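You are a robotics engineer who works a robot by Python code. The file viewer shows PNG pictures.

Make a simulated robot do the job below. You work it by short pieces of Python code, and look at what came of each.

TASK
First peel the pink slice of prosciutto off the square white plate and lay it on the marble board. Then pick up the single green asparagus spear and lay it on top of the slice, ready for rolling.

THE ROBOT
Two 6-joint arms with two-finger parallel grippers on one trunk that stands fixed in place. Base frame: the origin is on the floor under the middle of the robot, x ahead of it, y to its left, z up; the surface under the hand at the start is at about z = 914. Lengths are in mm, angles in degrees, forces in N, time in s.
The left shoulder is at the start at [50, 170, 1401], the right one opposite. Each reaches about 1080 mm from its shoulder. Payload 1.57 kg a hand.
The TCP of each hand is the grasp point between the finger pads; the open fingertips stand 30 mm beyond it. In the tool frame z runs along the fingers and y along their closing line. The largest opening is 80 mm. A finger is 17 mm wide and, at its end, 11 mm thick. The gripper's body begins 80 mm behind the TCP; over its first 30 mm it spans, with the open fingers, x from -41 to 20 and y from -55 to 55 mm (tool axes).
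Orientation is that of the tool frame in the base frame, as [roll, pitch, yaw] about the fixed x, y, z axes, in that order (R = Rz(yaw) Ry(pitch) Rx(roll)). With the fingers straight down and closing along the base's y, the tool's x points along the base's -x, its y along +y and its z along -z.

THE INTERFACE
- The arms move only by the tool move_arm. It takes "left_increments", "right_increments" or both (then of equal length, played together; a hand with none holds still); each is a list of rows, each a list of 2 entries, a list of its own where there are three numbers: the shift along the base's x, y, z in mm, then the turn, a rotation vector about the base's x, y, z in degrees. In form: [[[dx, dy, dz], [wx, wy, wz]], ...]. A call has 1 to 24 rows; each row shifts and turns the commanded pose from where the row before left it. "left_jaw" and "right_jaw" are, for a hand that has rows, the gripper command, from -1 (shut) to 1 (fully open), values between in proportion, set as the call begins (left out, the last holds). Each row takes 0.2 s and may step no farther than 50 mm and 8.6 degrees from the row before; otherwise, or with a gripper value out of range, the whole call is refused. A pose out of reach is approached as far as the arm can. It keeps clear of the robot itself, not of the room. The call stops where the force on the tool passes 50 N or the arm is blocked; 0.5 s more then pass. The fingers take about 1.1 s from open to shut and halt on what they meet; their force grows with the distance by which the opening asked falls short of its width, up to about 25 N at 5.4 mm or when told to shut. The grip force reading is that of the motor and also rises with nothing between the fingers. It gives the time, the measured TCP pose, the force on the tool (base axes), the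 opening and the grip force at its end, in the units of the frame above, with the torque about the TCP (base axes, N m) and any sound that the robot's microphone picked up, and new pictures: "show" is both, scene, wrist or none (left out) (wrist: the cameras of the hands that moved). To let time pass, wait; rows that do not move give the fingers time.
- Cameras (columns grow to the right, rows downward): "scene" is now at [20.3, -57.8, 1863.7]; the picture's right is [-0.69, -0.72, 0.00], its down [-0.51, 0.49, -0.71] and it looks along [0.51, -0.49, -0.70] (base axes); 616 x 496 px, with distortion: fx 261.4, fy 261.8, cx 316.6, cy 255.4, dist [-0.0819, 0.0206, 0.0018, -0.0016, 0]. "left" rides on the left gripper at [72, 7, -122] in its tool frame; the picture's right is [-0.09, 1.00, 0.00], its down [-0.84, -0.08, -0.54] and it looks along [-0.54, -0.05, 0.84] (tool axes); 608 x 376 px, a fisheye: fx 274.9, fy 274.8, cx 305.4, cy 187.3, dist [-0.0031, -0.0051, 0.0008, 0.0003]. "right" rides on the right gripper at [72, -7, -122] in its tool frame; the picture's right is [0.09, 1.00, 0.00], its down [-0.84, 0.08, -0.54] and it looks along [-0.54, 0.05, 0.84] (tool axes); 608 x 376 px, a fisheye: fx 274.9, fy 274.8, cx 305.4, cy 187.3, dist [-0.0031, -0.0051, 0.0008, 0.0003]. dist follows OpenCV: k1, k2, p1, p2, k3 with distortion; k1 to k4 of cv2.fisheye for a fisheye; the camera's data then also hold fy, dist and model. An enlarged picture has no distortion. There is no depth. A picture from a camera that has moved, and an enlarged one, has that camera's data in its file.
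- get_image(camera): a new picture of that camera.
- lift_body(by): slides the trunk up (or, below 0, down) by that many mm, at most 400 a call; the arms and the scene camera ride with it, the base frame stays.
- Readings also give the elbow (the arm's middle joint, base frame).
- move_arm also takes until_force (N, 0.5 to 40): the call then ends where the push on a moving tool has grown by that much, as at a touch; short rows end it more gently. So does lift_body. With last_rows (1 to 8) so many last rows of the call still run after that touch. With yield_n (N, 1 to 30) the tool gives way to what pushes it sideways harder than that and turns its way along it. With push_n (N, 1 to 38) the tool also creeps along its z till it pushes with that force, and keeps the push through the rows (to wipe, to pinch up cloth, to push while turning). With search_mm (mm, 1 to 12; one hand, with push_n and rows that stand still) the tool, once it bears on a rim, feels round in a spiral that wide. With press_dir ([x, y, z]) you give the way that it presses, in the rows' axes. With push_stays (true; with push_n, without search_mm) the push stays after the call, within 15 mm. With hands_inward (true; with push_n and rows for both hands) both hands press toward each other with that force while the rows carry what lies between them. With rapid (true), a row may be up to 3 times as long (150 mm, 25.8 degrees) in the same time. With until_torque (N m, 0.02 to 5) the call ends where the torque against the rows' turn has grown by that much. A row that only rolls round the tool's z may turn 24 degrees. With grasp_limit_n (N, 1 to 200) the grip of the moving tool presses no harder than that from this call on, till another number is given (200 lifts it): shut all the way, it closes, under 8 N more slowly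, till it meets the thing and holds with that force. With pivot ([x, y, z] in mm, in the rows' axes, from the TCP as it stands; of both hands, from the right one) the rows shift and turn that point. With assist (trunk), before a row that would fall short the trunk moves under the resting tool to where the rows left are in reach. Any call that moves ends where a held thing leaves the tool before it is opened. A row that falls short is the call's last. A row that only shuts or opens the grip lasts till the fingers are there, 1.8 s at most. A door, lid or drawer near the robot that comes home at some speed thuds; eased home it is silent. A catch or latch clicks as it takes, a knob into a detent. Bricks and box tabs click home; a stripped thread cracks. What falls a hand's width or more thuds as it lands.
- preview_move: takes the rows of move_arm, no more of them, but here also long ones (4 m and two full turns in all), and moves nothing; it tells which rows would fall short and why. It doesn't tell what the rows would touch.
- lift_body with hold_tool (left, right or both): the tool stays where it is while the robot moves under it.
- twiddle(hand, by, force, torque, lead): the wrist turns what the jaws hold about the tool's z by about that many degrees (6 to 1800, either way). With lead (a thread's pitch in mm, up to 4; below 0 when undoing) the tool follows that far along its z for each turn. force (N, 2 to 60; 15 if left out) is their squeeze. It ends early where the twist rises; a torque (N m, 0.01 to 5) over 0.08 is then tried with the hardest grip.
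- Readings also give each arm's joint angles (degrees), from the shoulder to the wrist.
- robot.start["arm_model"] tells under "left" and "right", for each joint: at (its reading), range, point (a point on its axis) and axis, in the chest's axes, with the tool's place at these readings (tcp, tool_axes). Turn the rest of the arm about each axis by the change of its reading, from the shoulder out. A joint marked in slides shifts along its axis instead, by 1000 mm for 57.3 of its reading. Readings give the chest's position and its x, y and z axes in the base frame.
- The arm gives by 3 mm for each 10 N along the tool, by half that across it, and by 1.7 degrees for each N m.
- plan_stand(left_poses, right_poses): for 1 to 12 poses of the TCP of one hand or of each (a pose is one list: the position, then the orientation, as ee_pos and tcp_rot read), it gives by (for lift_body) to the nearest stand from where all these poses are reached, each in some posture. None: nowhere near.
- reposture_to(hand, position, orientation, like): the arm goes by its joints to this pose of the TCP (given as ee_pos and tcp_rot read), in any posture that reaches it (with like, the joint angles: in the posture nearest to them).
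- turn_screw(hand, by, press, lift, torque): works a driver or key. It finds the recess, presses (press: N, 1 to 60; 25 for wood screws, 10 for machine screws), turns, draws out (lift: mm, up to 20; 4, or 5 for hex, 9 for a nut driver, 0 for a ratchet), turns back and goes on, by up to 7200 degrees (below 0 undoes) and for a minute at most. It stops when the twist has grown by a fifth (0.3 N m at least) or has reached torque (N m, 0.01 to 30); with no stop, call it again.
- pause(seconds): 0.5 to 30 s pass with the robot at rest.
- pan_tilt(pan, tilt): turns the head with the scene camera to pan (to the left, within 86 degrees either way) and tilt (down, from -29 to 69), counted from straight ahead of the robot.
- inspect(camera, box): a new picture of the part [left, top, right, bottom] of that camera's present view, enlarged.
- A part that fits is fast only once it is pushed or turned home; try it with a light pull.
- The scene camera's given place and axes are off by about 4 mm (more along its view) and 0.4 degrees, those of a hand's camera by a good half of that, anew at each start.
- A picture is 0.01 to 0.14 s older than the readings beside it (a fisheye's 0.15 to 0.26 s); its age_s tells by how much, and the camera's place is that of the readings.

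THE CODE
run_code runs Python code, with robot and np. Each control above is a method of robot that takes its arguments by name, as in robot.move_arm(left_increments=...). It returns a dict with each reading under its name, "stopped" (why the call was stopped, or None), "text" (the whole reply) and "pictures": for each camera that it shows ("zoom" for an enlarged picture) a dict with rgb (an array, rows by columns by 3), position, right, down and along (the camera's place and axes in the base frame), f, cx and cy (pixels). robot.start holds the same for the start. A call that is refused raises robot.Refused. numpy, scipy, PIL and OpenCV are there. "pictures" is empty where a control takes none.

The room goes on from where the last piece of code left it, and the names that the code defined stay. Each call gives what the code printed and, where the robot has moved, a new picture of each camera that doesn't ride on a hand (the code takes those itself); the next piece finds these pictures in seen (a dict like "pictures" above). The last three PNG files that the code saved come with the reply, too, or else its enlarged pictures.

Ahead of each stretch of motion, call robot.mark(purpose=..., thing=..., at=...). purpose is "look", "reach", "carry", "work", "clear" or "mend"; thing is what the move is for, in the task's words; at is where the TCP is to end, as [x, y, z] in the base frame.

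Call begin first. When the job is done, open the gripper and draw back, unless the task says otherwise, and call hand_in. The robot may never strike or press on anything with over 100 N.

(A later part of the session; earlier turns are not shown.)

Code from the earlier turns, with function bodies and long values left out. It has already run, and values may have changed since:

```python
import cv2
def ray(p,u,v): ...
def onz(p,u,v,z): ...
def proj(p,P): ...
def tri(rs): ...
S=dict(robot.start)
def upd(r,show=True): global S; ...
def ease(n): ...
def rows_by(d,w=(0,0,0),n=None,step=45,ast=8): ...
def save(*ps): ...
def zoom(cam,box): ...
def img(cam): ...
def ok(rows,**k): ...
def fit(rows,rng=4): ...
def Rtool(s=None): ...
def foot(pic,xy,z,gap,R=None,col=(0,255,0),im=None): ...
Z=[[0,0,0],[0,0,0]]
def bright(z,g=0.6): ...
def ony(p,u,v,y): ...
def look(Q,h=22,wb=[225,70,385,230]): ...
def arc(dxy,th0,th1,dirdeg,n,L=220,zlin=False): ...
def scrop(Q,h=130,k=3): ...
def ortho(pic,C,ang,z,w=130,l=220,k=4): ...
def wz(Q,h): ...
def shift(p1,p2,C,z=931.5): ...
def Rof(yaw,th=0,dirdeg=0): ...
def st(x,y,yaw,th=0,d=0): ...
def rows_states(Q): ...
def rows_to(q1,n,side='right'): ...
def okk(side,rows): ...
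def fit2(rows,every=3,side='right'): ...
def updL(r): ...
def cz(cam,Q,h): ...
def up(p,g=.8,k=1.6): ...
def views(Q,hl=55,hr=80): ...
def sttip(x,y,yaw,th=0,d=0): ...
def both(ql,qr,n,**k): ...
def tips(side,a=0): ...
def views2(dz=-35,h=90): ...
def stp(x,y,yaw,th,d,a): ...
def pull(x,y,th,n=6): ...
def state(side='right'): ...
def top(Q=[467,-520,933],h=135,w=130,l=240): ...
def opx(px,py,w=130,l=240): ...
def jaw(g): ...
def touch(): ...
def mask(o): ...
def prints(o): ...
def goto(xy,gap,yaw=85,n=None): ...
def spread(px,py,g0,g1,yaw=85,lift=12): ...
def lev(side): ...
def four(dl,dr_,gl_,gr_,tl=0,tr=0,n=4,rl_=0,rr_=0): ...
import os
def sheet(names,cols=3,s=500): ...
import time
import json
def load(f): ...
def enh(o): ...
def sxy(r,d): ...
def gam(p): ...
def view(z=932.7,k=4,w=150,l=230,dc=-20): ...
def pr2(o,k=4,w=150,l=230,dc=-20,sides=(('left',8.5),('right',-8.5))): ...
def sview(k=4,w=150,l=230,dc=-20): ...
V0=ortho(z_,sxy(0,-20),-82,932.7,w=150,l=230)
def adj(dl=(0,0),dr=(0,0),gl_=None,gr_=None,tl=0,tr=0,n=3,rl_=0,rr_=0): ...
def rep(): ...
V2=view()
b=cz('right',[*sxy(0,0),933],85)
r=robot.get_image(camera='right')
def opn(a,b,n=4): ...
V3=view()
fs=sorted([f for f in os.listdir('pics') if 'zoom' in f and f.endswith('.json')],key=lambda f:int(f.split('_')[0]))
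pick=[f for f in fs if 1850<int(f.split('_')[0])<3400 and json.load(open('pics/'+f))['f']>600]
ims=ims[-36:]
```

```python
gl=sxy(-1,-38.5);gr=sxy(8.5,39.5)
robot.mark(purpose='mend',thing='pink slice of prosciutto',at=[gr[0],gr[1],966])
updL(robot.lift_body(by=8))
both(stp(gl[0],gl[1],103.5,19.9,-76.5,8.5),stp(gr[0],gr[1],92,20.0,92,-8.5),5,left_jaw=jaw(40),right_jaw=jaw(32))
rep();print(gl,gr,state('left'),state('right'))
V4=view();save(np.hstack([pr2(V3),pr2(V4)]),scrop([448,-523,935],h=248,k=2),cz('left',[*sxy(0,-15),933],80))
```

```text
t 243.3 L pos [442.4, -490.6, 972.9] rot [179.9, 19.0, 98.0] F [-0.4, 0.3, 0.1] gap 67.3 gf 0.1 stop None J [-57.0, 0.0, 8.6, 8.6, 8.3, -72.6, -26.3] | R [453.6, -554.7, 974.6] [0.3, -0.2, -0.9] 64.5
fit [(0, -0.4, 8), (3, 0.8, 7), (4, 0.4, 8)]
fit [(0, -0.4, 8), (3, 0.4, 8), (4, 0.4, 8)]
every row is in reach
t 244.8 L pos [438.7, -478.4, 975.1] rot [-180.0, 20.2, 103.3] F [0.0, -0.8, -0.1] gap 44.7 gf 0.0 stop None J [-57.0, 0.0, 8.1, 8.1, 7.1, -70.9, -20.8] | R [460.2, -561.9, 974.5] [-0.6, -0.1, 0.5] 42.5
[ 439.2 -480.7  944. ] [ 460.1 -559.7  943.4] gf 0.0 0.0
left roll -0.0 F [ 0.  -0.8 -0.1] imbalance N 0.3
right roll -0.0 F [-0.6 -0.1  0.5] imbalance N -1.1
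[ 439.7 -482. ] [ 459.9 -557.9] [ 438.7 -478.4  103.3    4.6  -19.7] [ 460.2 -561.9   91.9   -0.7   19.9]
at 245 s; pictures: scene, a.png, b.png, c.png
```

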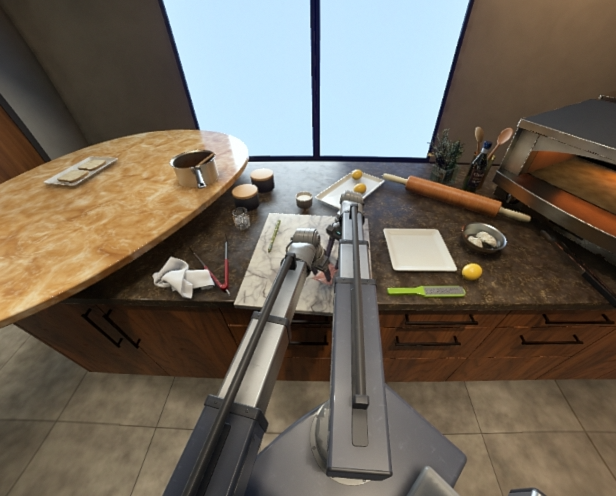

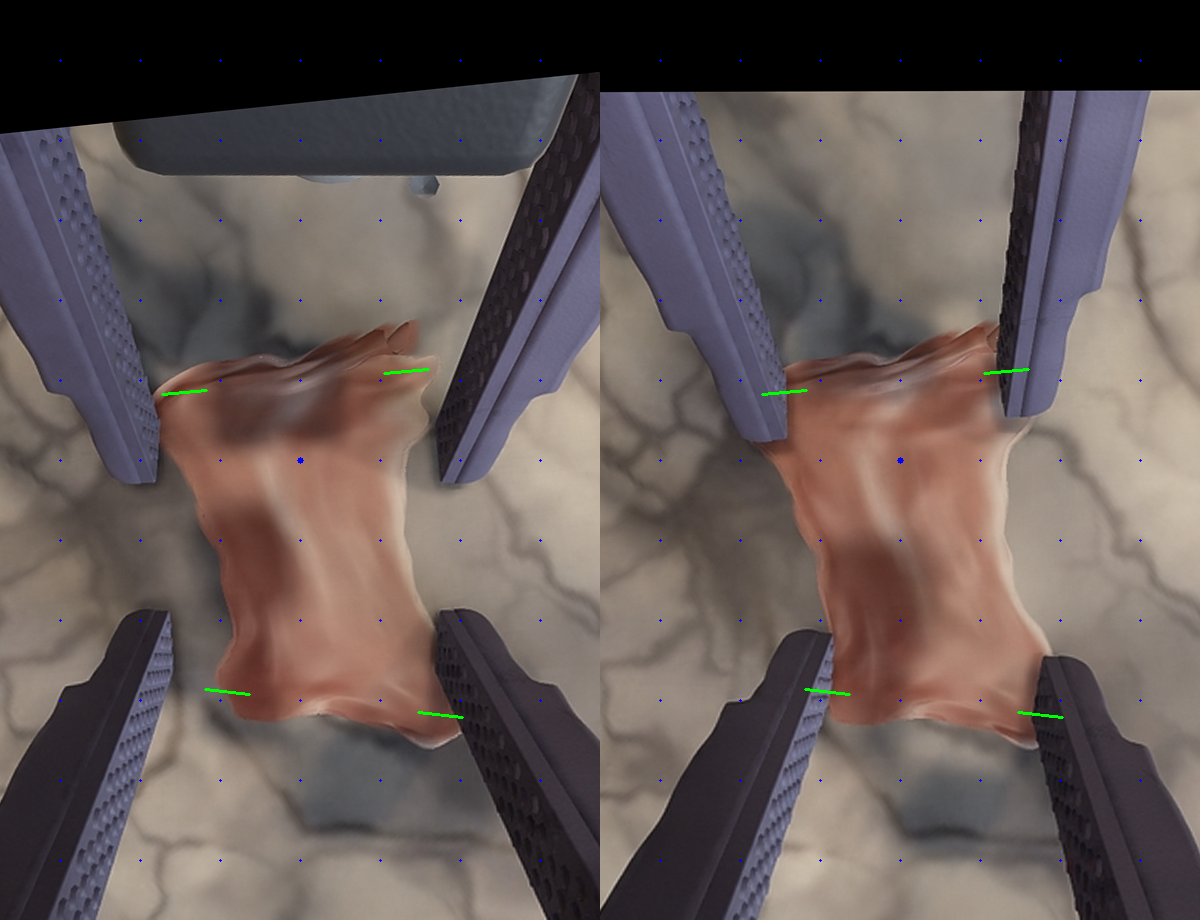

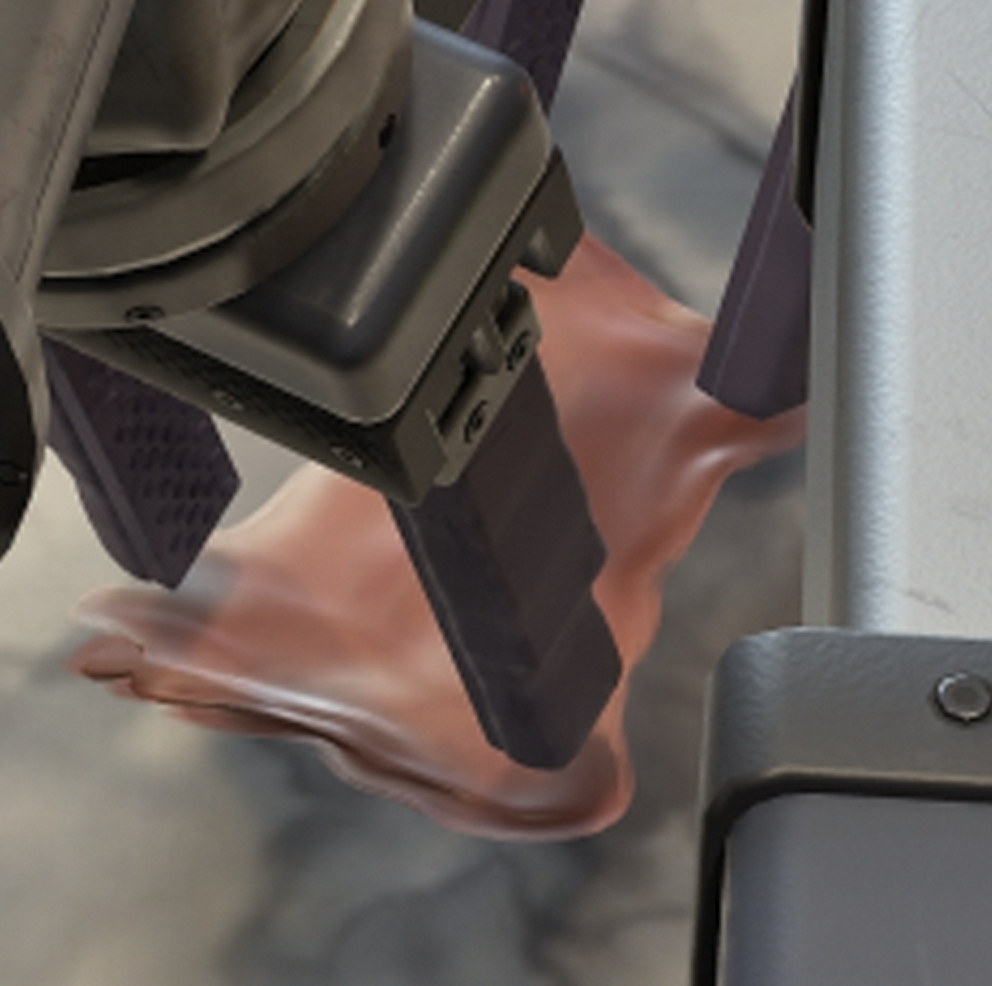

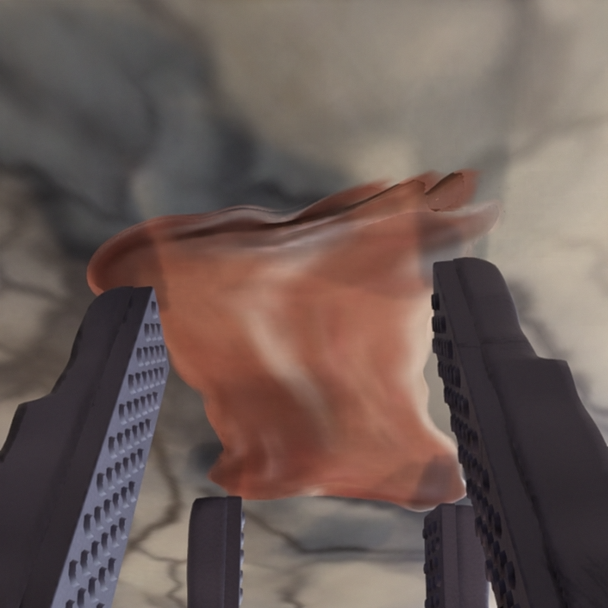

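```python
updL(robot.lift_body(by=-11,until_force=4));rep()
tot=S['left_wrist_force'][2]+S['right_wrist_force'][2]
if tot<20:
    updL(robot.lift_body(by=-min(2.5,(28-tot)/9)));rep()
V5=view();save(np.hstack([pr2(V3),pr2(V5)]),scrop([448,-523,935],h=248,k=2),cz('left',[*sxy(0,-15),933],80))
```

```text
t 246.4 L pos [439.4, -479.7, 967.3] rot [179.9, 20.2, 103.3] F [0.7, 0.5, -0.6] gap 40.3 gf 0.2 stop the force on the tool changed by as much as was asked; the commanded pose is now the measured one J [-57.1, 0.0, 8.1, 8.1, 7.0, -71.0, -20.8] | R [460.7, -562.2, 968.3] [0.9, -0.1, 8.6] 32.2
[ 440.  -482.   936.2] [ 460.6 -559.9  937.2] gf 0.2 0.1
left roll 0.09 F [ 0.7  0.5 -0.6] imbalance N 1.1
right roll 0.0 F [ 0.9 -0.1  8.6] imbalance N -2.1
t 247.0 L pos [437.0, -476.5, 966.8] rot [179.9, 20.3, 103.2] F [0.3, 0.1, 3.5] gap 39.9 gf 0.1 stop None J [-57.0, 0.0, 8.1, 8.1, 7.1, -70.9, -20.8] | R [460.7, -562.2, 968.1] [2.3, -3.2, 28.0] 32.1
[ 437.6 -478.9  935.7] [ 460.7 -559.9  937. ] gf 0.1 0.1
left roll 0.09 F [0.3 0.1 3.5] imbalance N 0.8
right roll 0.09 F [ 2.3 -3.2 28. ] imbalance N 2.4
at 247 s; pictures: scene, a.png, b.png, c.png
```

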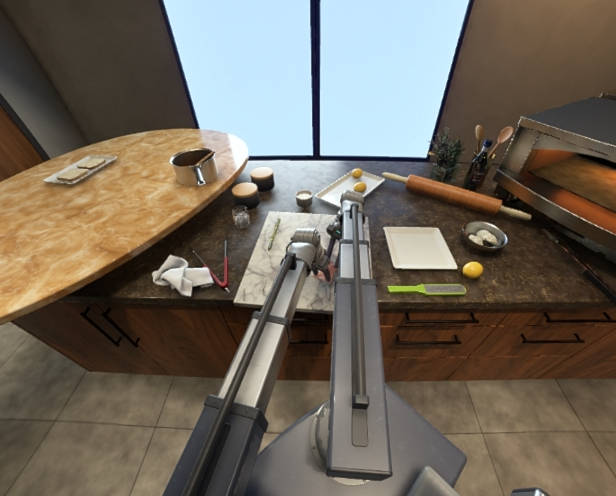

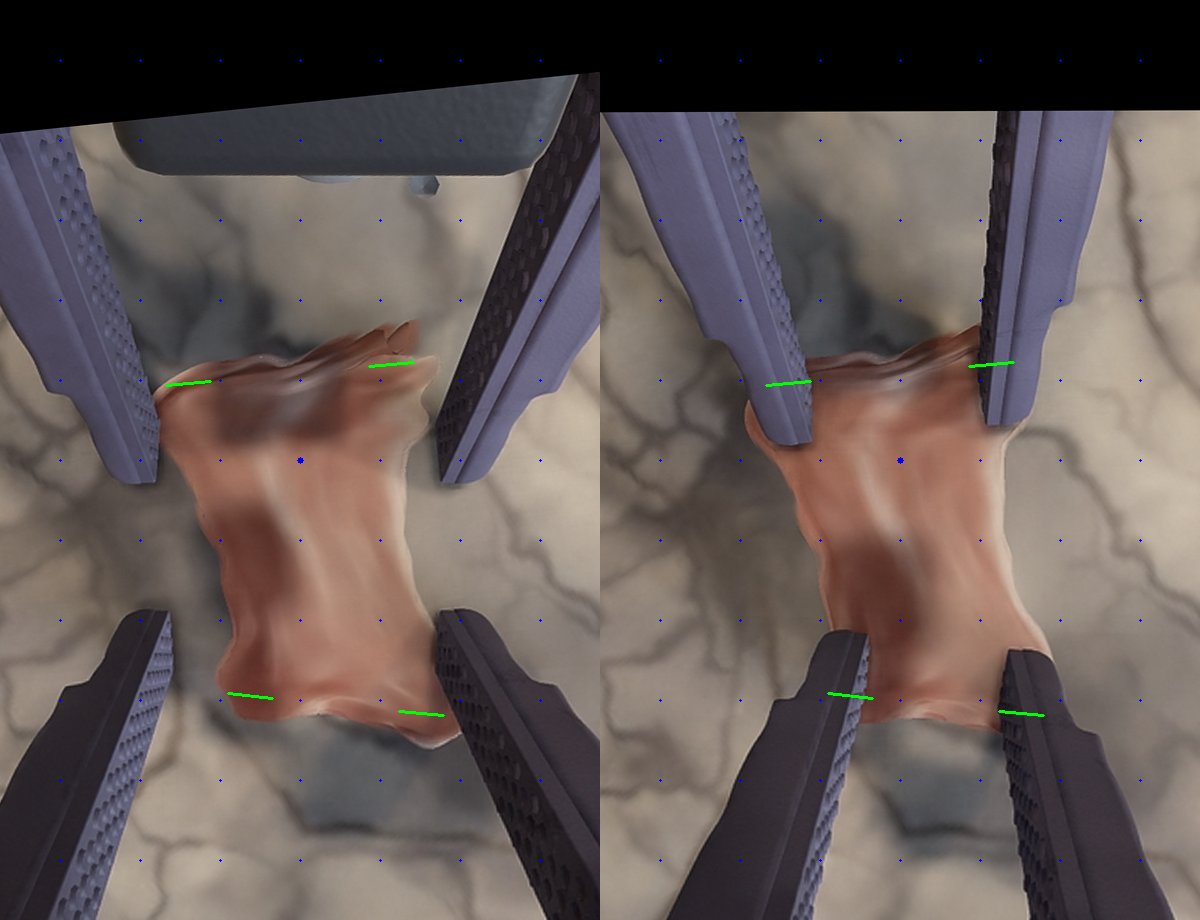

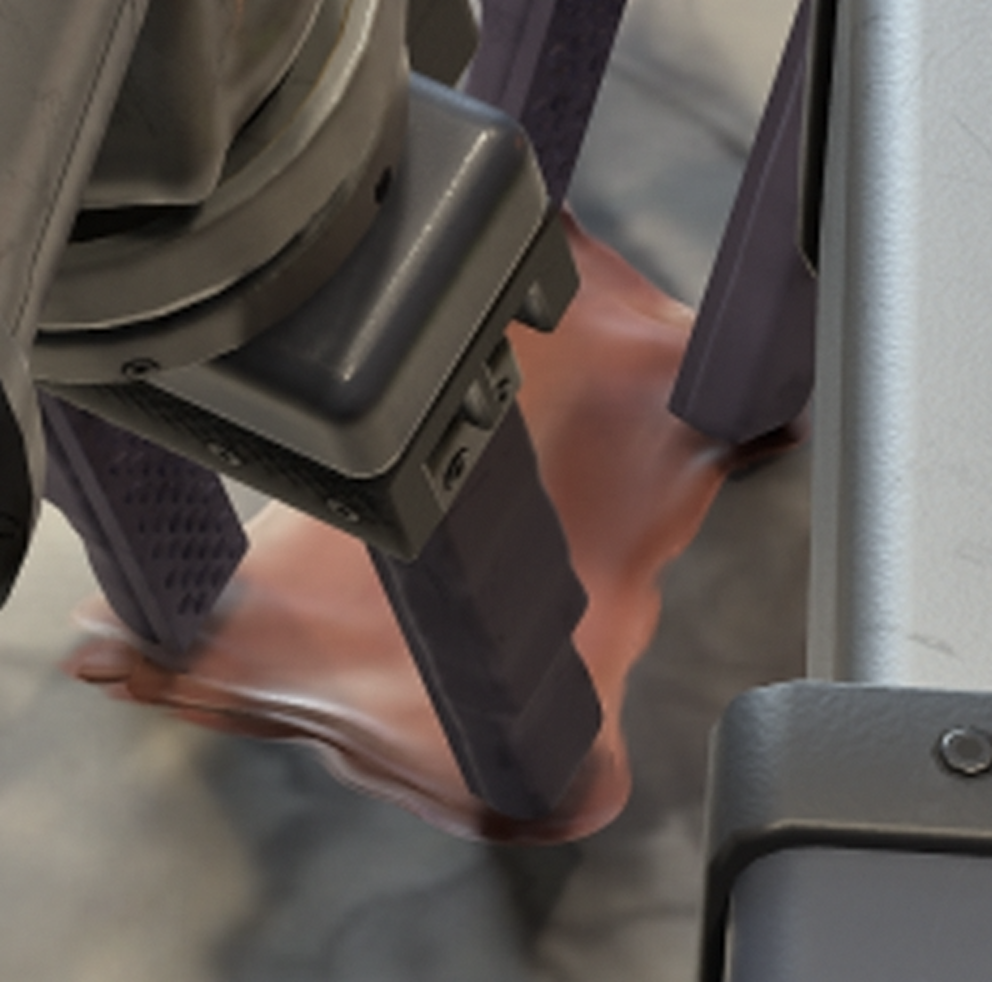

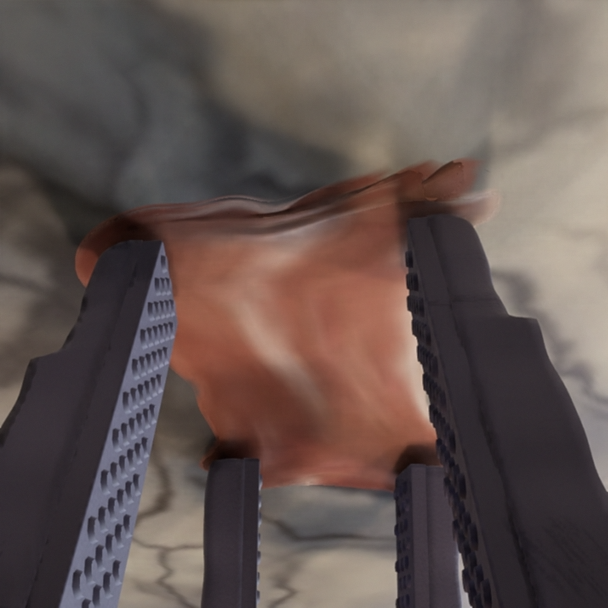

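```python
adj(dl=(0,0),dr=(-4,1),tl=-0.6,tr=0.3,n=3);rep()
V6=view();save(np.hstack([V5,pr2(V6)]),cz('left',[*sxy(0,-15),933],80))
```

```text
fit [(0, -0.4, 8), (2, 0.4, 8)]
fit [(0, -0.4, 8), (2, 0.4, 8)]
t 247.8 L pos [437.1, -476.8, 966.6] rot [180.0, 20.1, 103.5] F [1.4, -0.5, 26.8] gap 39.9 gf 0.0 stop None J [-57.1, 0.0, 8.1, 8.2, 6.9, -71.2, -20.7] | R [455.0, -562.1, 966.1] [1.8, -0.1, 7.2] 32.1
[ 437.6 -479.1  935.5] [ 455.  -559.8  935. ] gf 0.0 0.0
left roll 0.0 F [ 1.4 -0.5 26.8] imbalance N 4.5
right roll 0.09 F [ 1.8 -0.1  7.2] imbalance N 2.8
at 248 s; pictures: scene, a.png, b.png
```

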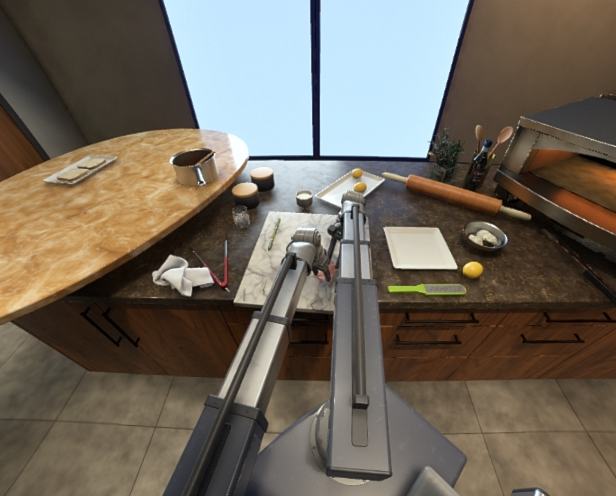

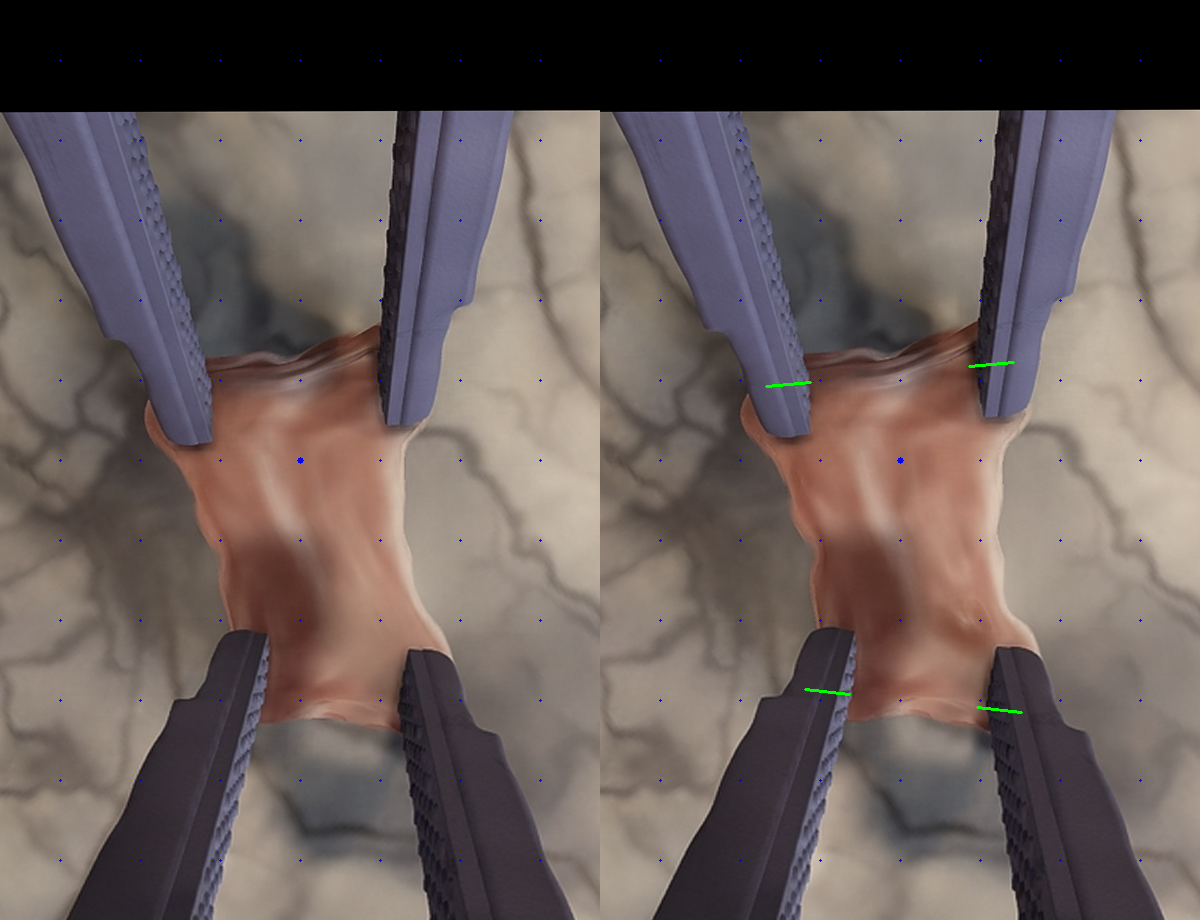

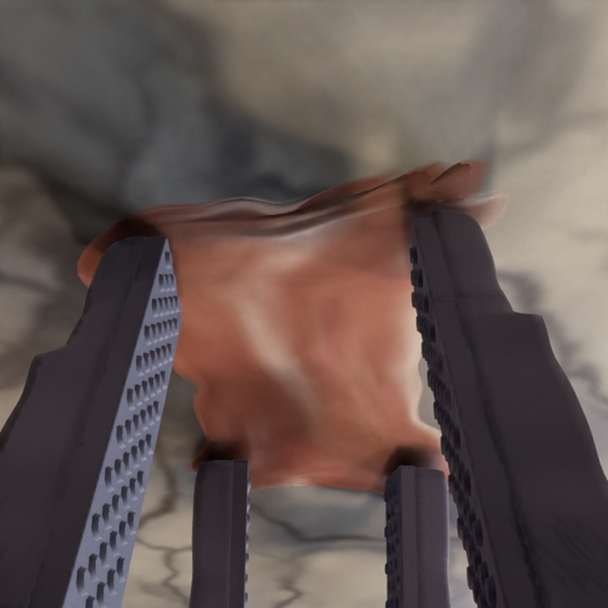

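```python
adj(dl=(0,-4),dr=(-3,4),gl_=52,gr_=46,tl=0.25,tr=-0.15,n=5);rep()
V7=view();save(np.hstack([V6,pr2(V7)]),cz('left',[*sxy(0,-15),933],80))
```

```text
fit [(0, -1.1, 8), (3, 1.1, 8), (4, 0.4, 8)]
fit [(0, -0.4, 8), (3, -0.5, 8), (4, 1.1, 8)]
t 250.0 L pos [436.9, -474.6, 966.8] rot [-179.9, 20.4, 103.4] F [-0.1, -0.7, 4.4] gap 51.7 gf 0.1 stop None J [-56.9, 0.0, 8.0, 8.0, 7.2, -71.0, -20.9] | R [452.4, -565.7, 966.0] [-0.3, 3.0, 14.5] 45.9
[ 437.4 -477.   935.7] [ 452.4 -563.2  934.9] gf 0.1 0.1
left roll -0.09 F [-0.1 -0.7  4.4] imbalance N 2.7
right roll 0.09 F [-0.3  3.  14.5] imbalance N -2.5
at 250 s; pictures: scene, a.png, b.png
```

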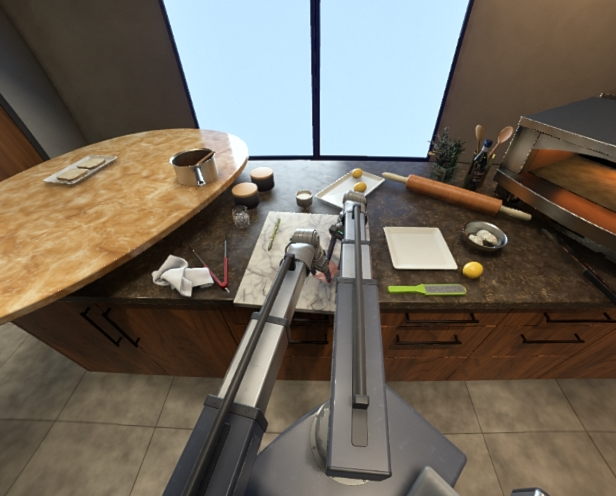

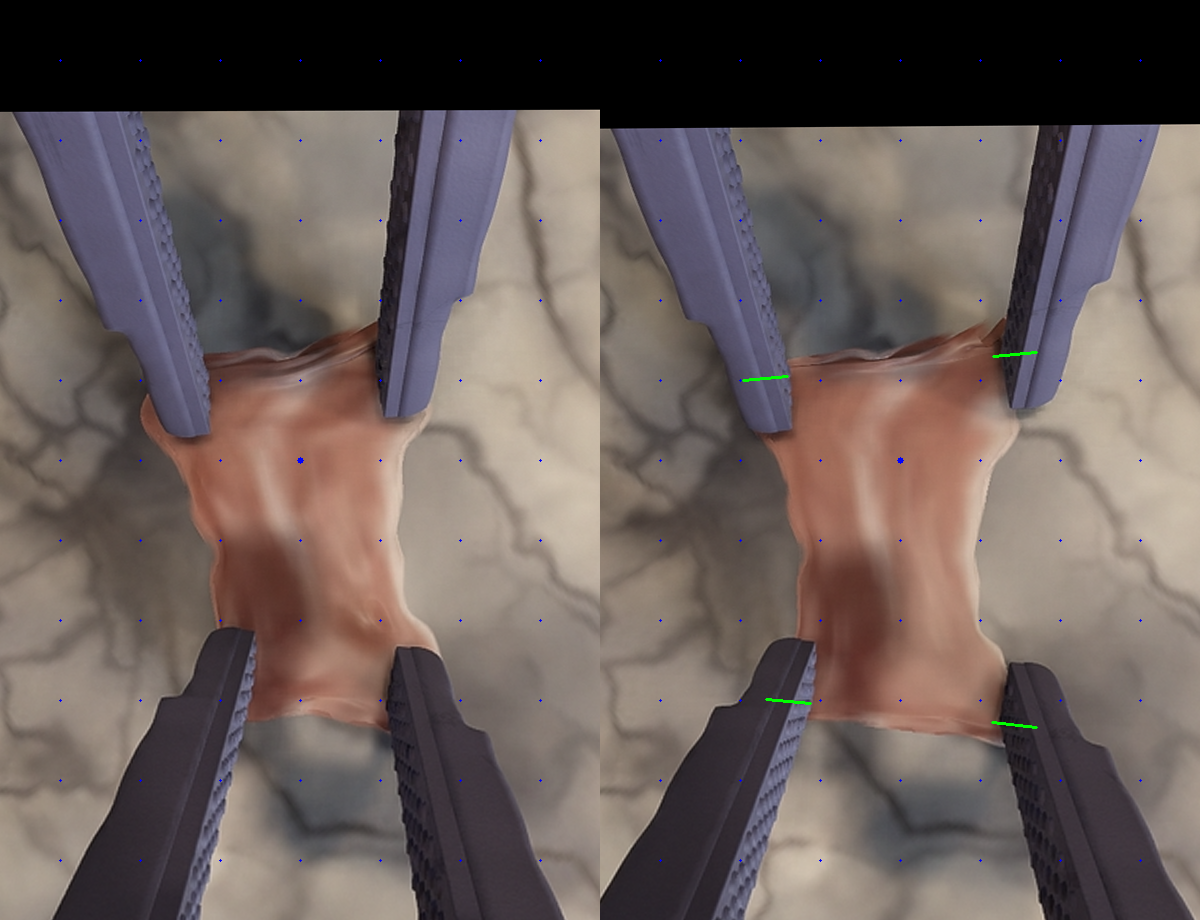

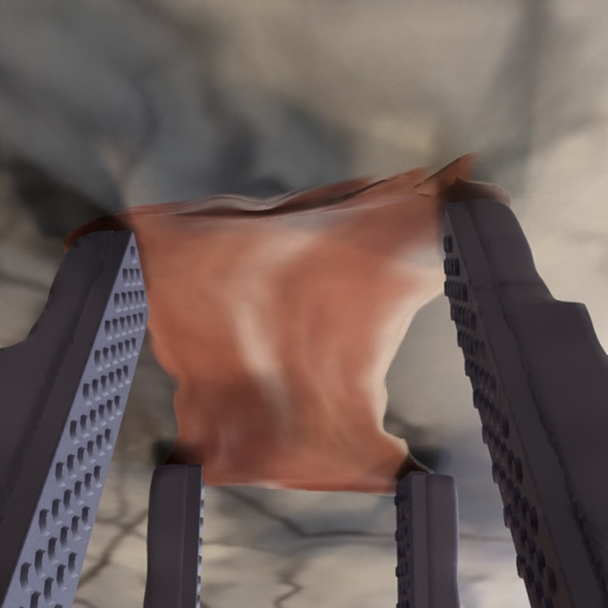

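```python
adj(tl=-0.3,tr=-0.1,n=2);rep()
if 6<S['left_wrist_force'][2]<30 and 6<S['right_wrist_force'][2]<30:
    adj(dl=(0,-6),dr=(1,6),gl_=56,gr_=51,n=5);rep()
V8=view();save(np.hstack([V7,pr2(V8)]),cz('left',[*sxy(0,-15),933],80))
```

```text
fit [(0, -0.4, 8), (1, 0.0, 9)]
fit [(0, 0.4, 8), (1, -0.4, 8)]
t 250.7 L pos [436.9, -474.8, 966.7] rot [-180.0, 19.9, 103.4] F [-0.2, -2.1, 19.0] gap 51.6 gf 0.1 stop None J [-56.9, 0.0, 8.0, 8.1, 7.0, -71.3, -20.8] | R [452.0, -565.7, 966.9] [0.2, 1.7, 4.3] 46.0
[ 437.4 -477.   935.6] [ 452.  -563.4  935.8] gf 0.1 0.0
left roll -0.0 F [-0.2 -2.1 19. ] imbalance N 2.4
right roll 0.09 F [0.2 1.7 4.3] imbalance N -2.4
at 251 s; pictures: scene, a.png, b.png
```

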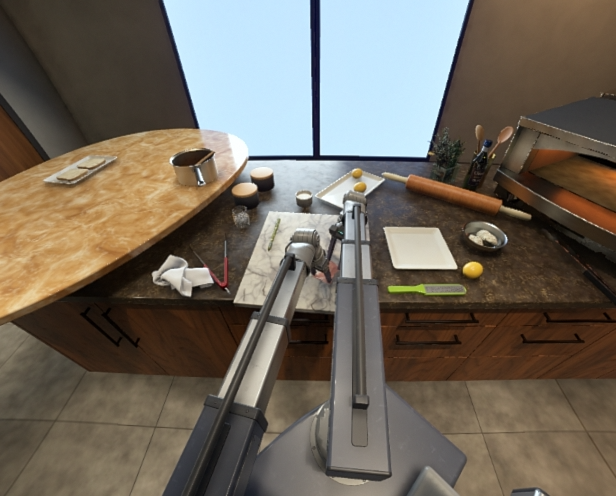

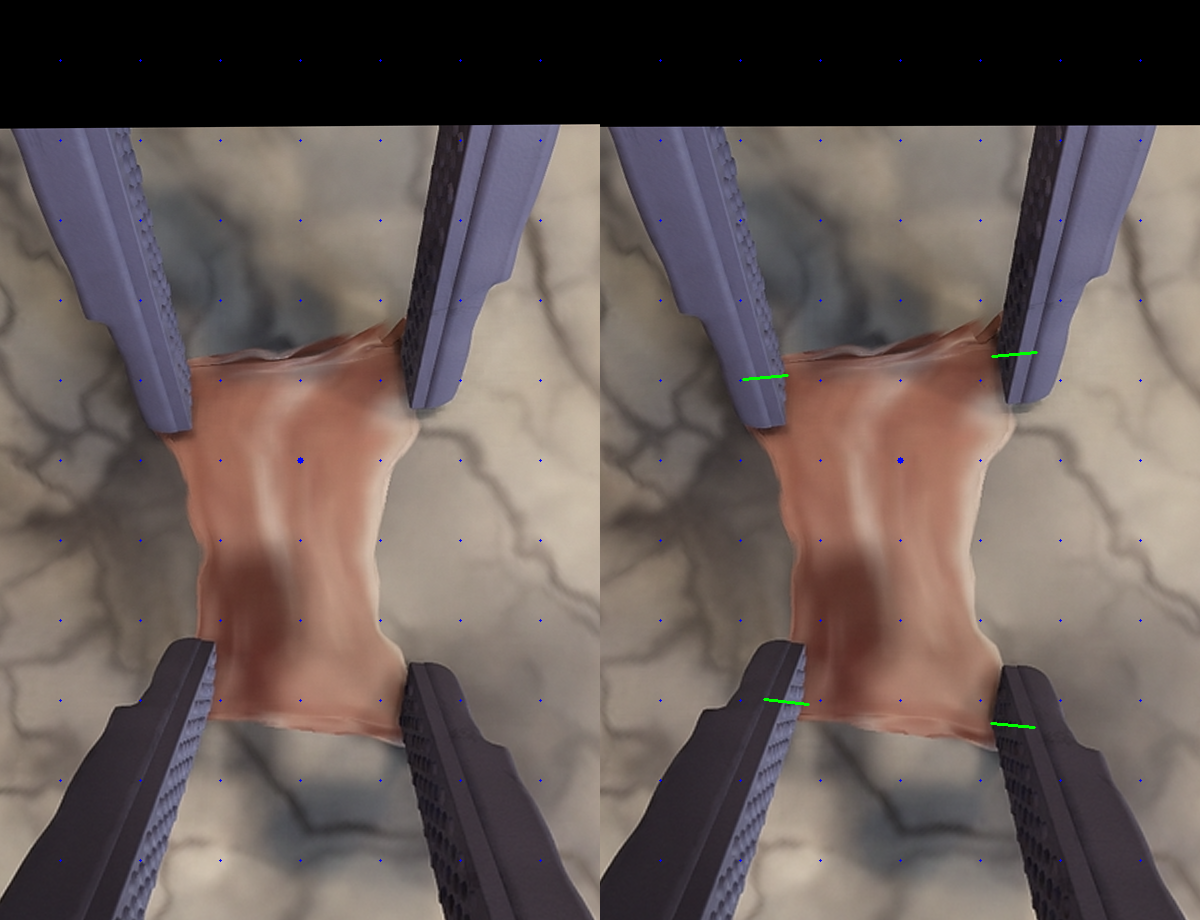

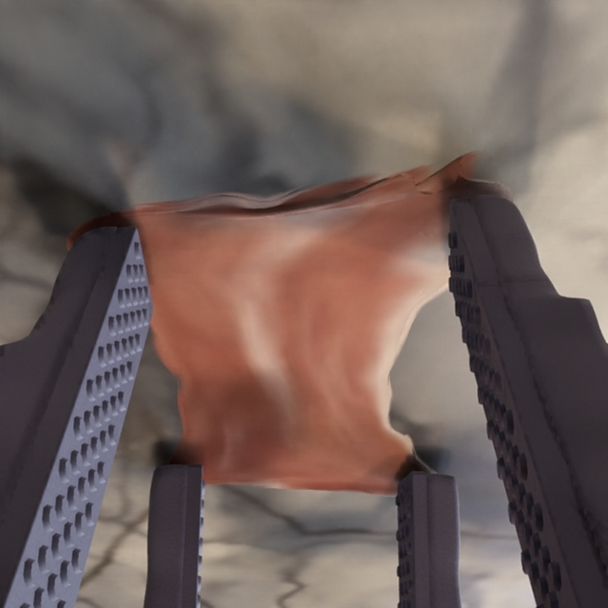

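```python
updL(robot.lift_body(by=-0.9));rep()
if 5<S['left_wrist_force'][2]<34 and 5<S['right_wrist_force'][2]<34:
    adj(dl=(0,-6),dr=(1,6),gl_=55,gr_=50,tr=-0.1,n=5);rep()
V9=view();save(np.hstack([V8,pr2(V9)]),cz('left',[*sxy(0,-15),933],80))
```

```text
t 251.2 L pos [436.7, -474.6, 966.7] rot [179.9, 20.1, 103.3] F [1.2, -3.8, 18.7] gap 51.6 gf 0.0 stop None J [-56.9, 0.0, 8.0, 8.1, 7.1, -71.1, -20.9] | R [452.0, -565.6, 966.7] [0.4, 0.3, 16.0] 46.1
[ 437.3 -476.9  935.6] [ 452.  -563.3  935.6] gf 0.0 0.2
left roll 0.09 F [ 1.2 -3.8 18.7] imbalance N 5.1
right roll 0.19 F [ 0.4  0.3 16. ] imbalance N -2.5
fit [(0, -0.4, 8), (3, 0.4, 8), (4, 0.4, 8)]
fit [(0, -0.4, 8), (3, 0.4, 6), (4, 0.4, 8)]
t 253.0 L pos [437.5, -468.8, 966.4] rot [179.9, 20.5, 103.5] F [1.2, -4.7, 16.8] gap 54.1 gf 0.1 stop None J [-56.7, 0.0, 7.8, 7.9, 7.2, -70.8, -21.0] | R [453.8, -570.2, 965.0] [-0.9, 4.2, 11.5] 49.1
[ 438.1 -471.3  935.3] [ 453.7 -567.7  933.9] gf 0.1 0.0
left roll 0.09 F [ 1.2 -4.7 16.8] imbalance N 2.8
right roll 0.0 F [-0.9  4.2 11.5] imbalance N -4.2
at 253 s; pictures: scene, a.png, b.png
```

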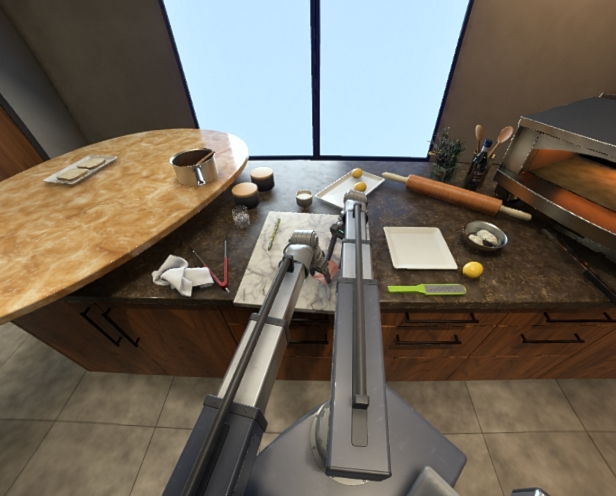

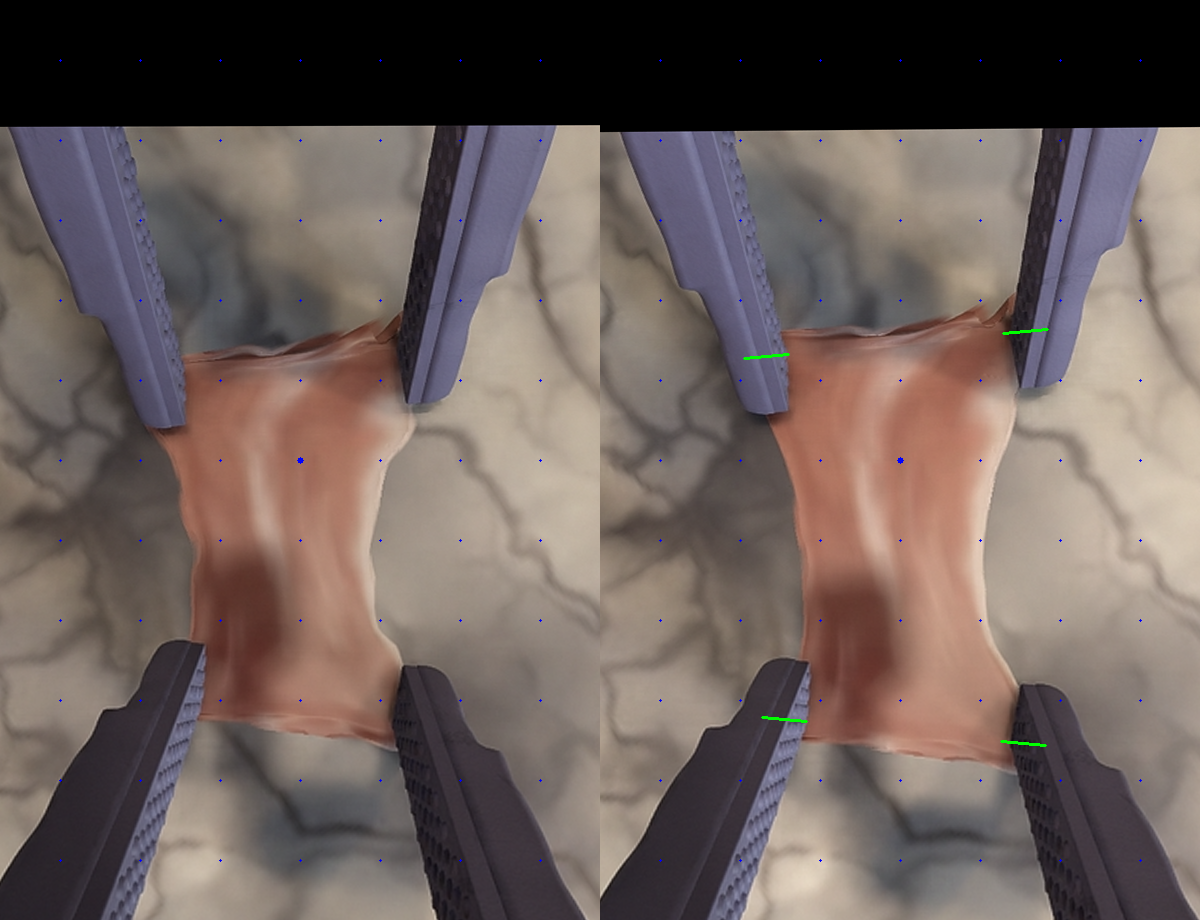

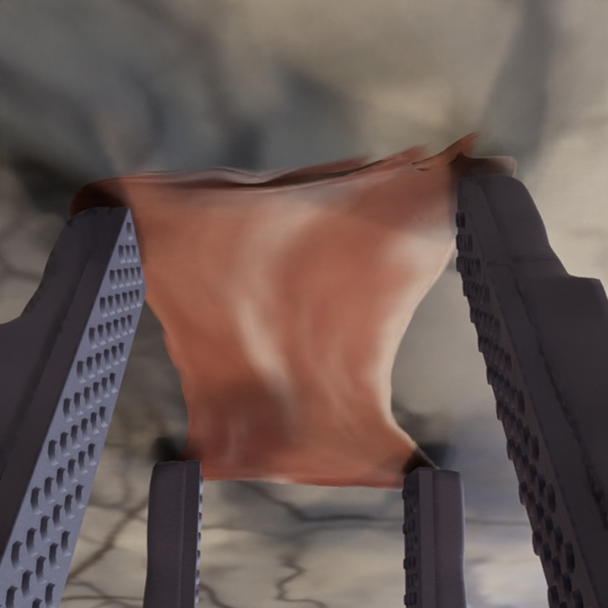

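```python
adj(dl=(0,-7),dr=(0,7),gl_=59,gr_=54,n=5);rep()
V10=view();save(np.hstack([V9,pr2(V10)]),cz('left',[*sxy(0,-20),933],85),scrop([448,-523,935],h=248,k=2))
```

```text
fit [(0, 0.4, 8), (3, 0.0, 7), (4, 0.4, 8)]
fit [(0, 0.4, 8), (3, 0.0, 7), (4, 0.4, 8)]
t 255.7 L pos [435.8, -462.7, 967.1] rot [-180.0, 20.4, 103.3] F [0.1, -6.7, 14.3] gap 57.8 gf 0.1 stop None J [-56.4, 0.0, 7.7, 7.7, 7.5, -71.0, -21.7] | R [454.5, -576.8, 966.3] [-2.3, 5.8, 12.7] 53.3
[ 436.4 -465.1  936. ] [ 454.4 -574.3  935.2] gf 0.1 0.1
left roll -0.0 F [ 0.1 -6.7 14.3] imbalance N -2.1
right roll 0.0 F [-2.3  5.8 12.7] imbalance N -2.4
at 256 s; pictures: scene, a.png, b.png, c.png
```

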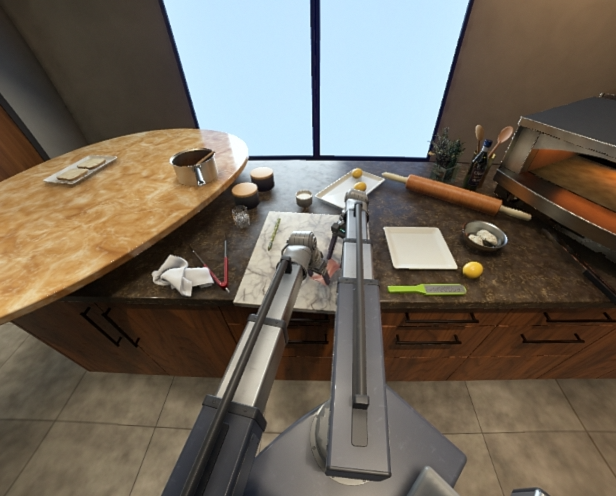

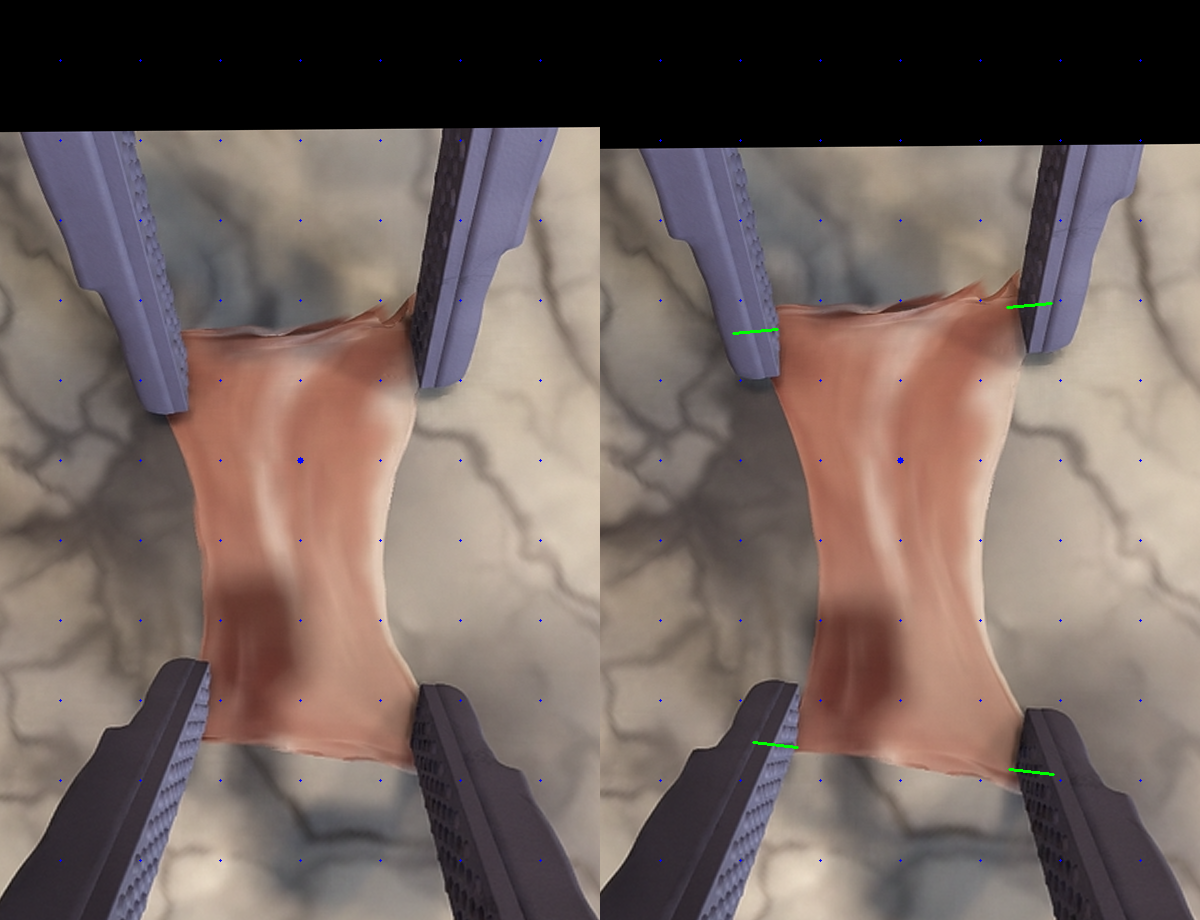

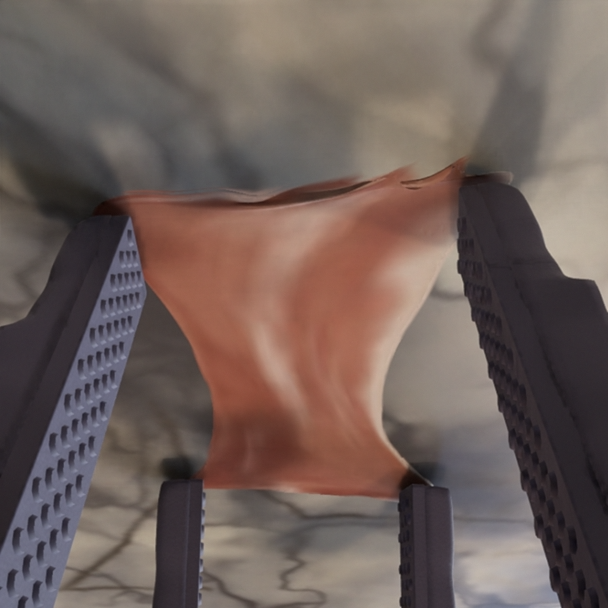

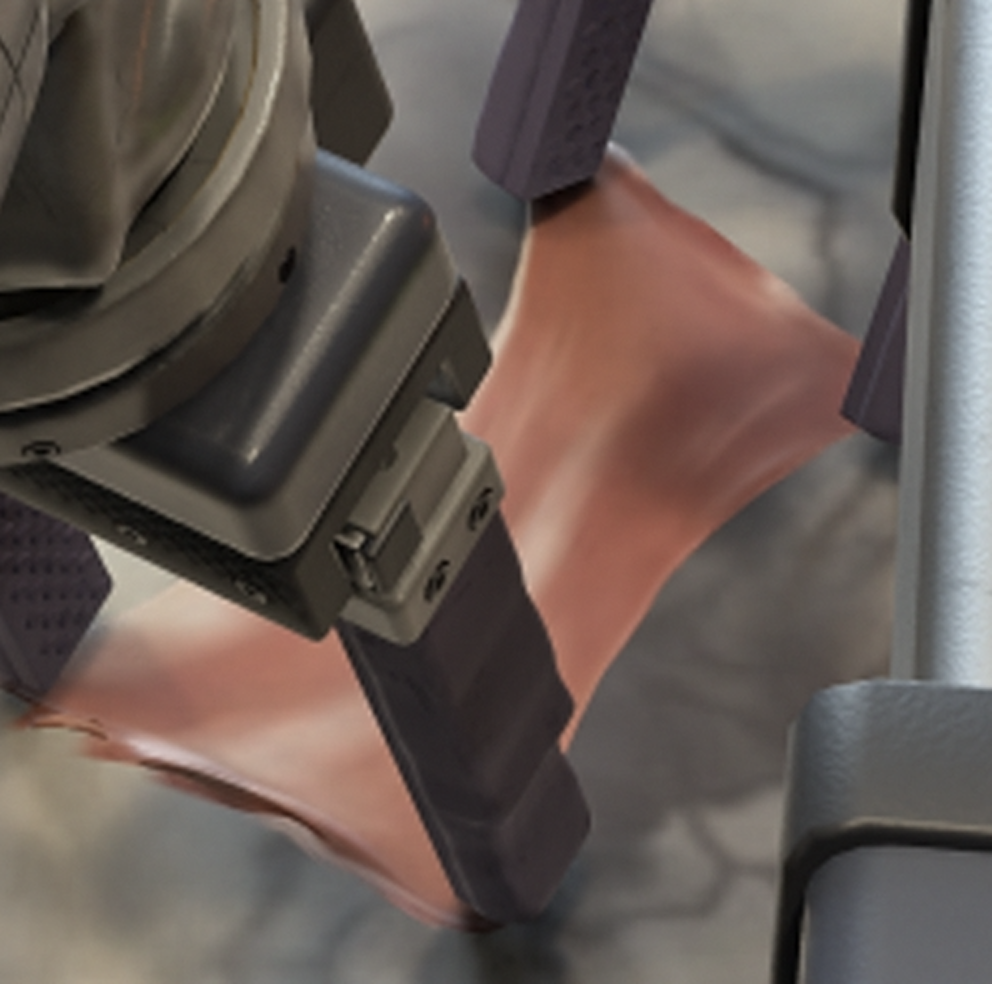

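```python
updL(robot.lift_body(by=11));rep()
def area(o):
    m=mask(o);n,l,s,_=cv2.connectedComponentsWithStats(m);i=1+np.argmax(s[1:,4]);P=np.argwhere(l==i)[:,::-1].astype('f4')
    return round(s[i,4]/16),round(cv2.contourArea(cv2.convexHull(P))/16)
time.sleep(0.4)
V11=view();save(np.hstack([V10,pr2(V11)]),cz('left',[*sxy(0,-20),933],85));print(area(V0),area(V10),area(V11))
```

```text
t 256.6 L pos [437.1, -459.7, 975.7] rot [-179.8, 19.5, 103.0] F [0.1, 1.2, 0.3] gap 58.8 gf 0.2 stop None J [-56.3, 0.0, 7.7, 7.7, 7.2, -71.7, -21.7] | R [456.6, -580.8, 974.4] [0.6, 1.2, -1.1] 53.9
[ 437.4 -461.7  944.6] [ 456.6 -578.6  943.3] gf 0.2 0.1
left roll -0.19 F [0.1 1.2 0.3] imbalance N -0.5
right roll 0.09 F [ 0.6  1.2 -1.1] imbalance N -0.0
(5233, 6645) (5815, 9018) (5566, 7546)
at 257 s; pictures: scene, a.png, b.png
```

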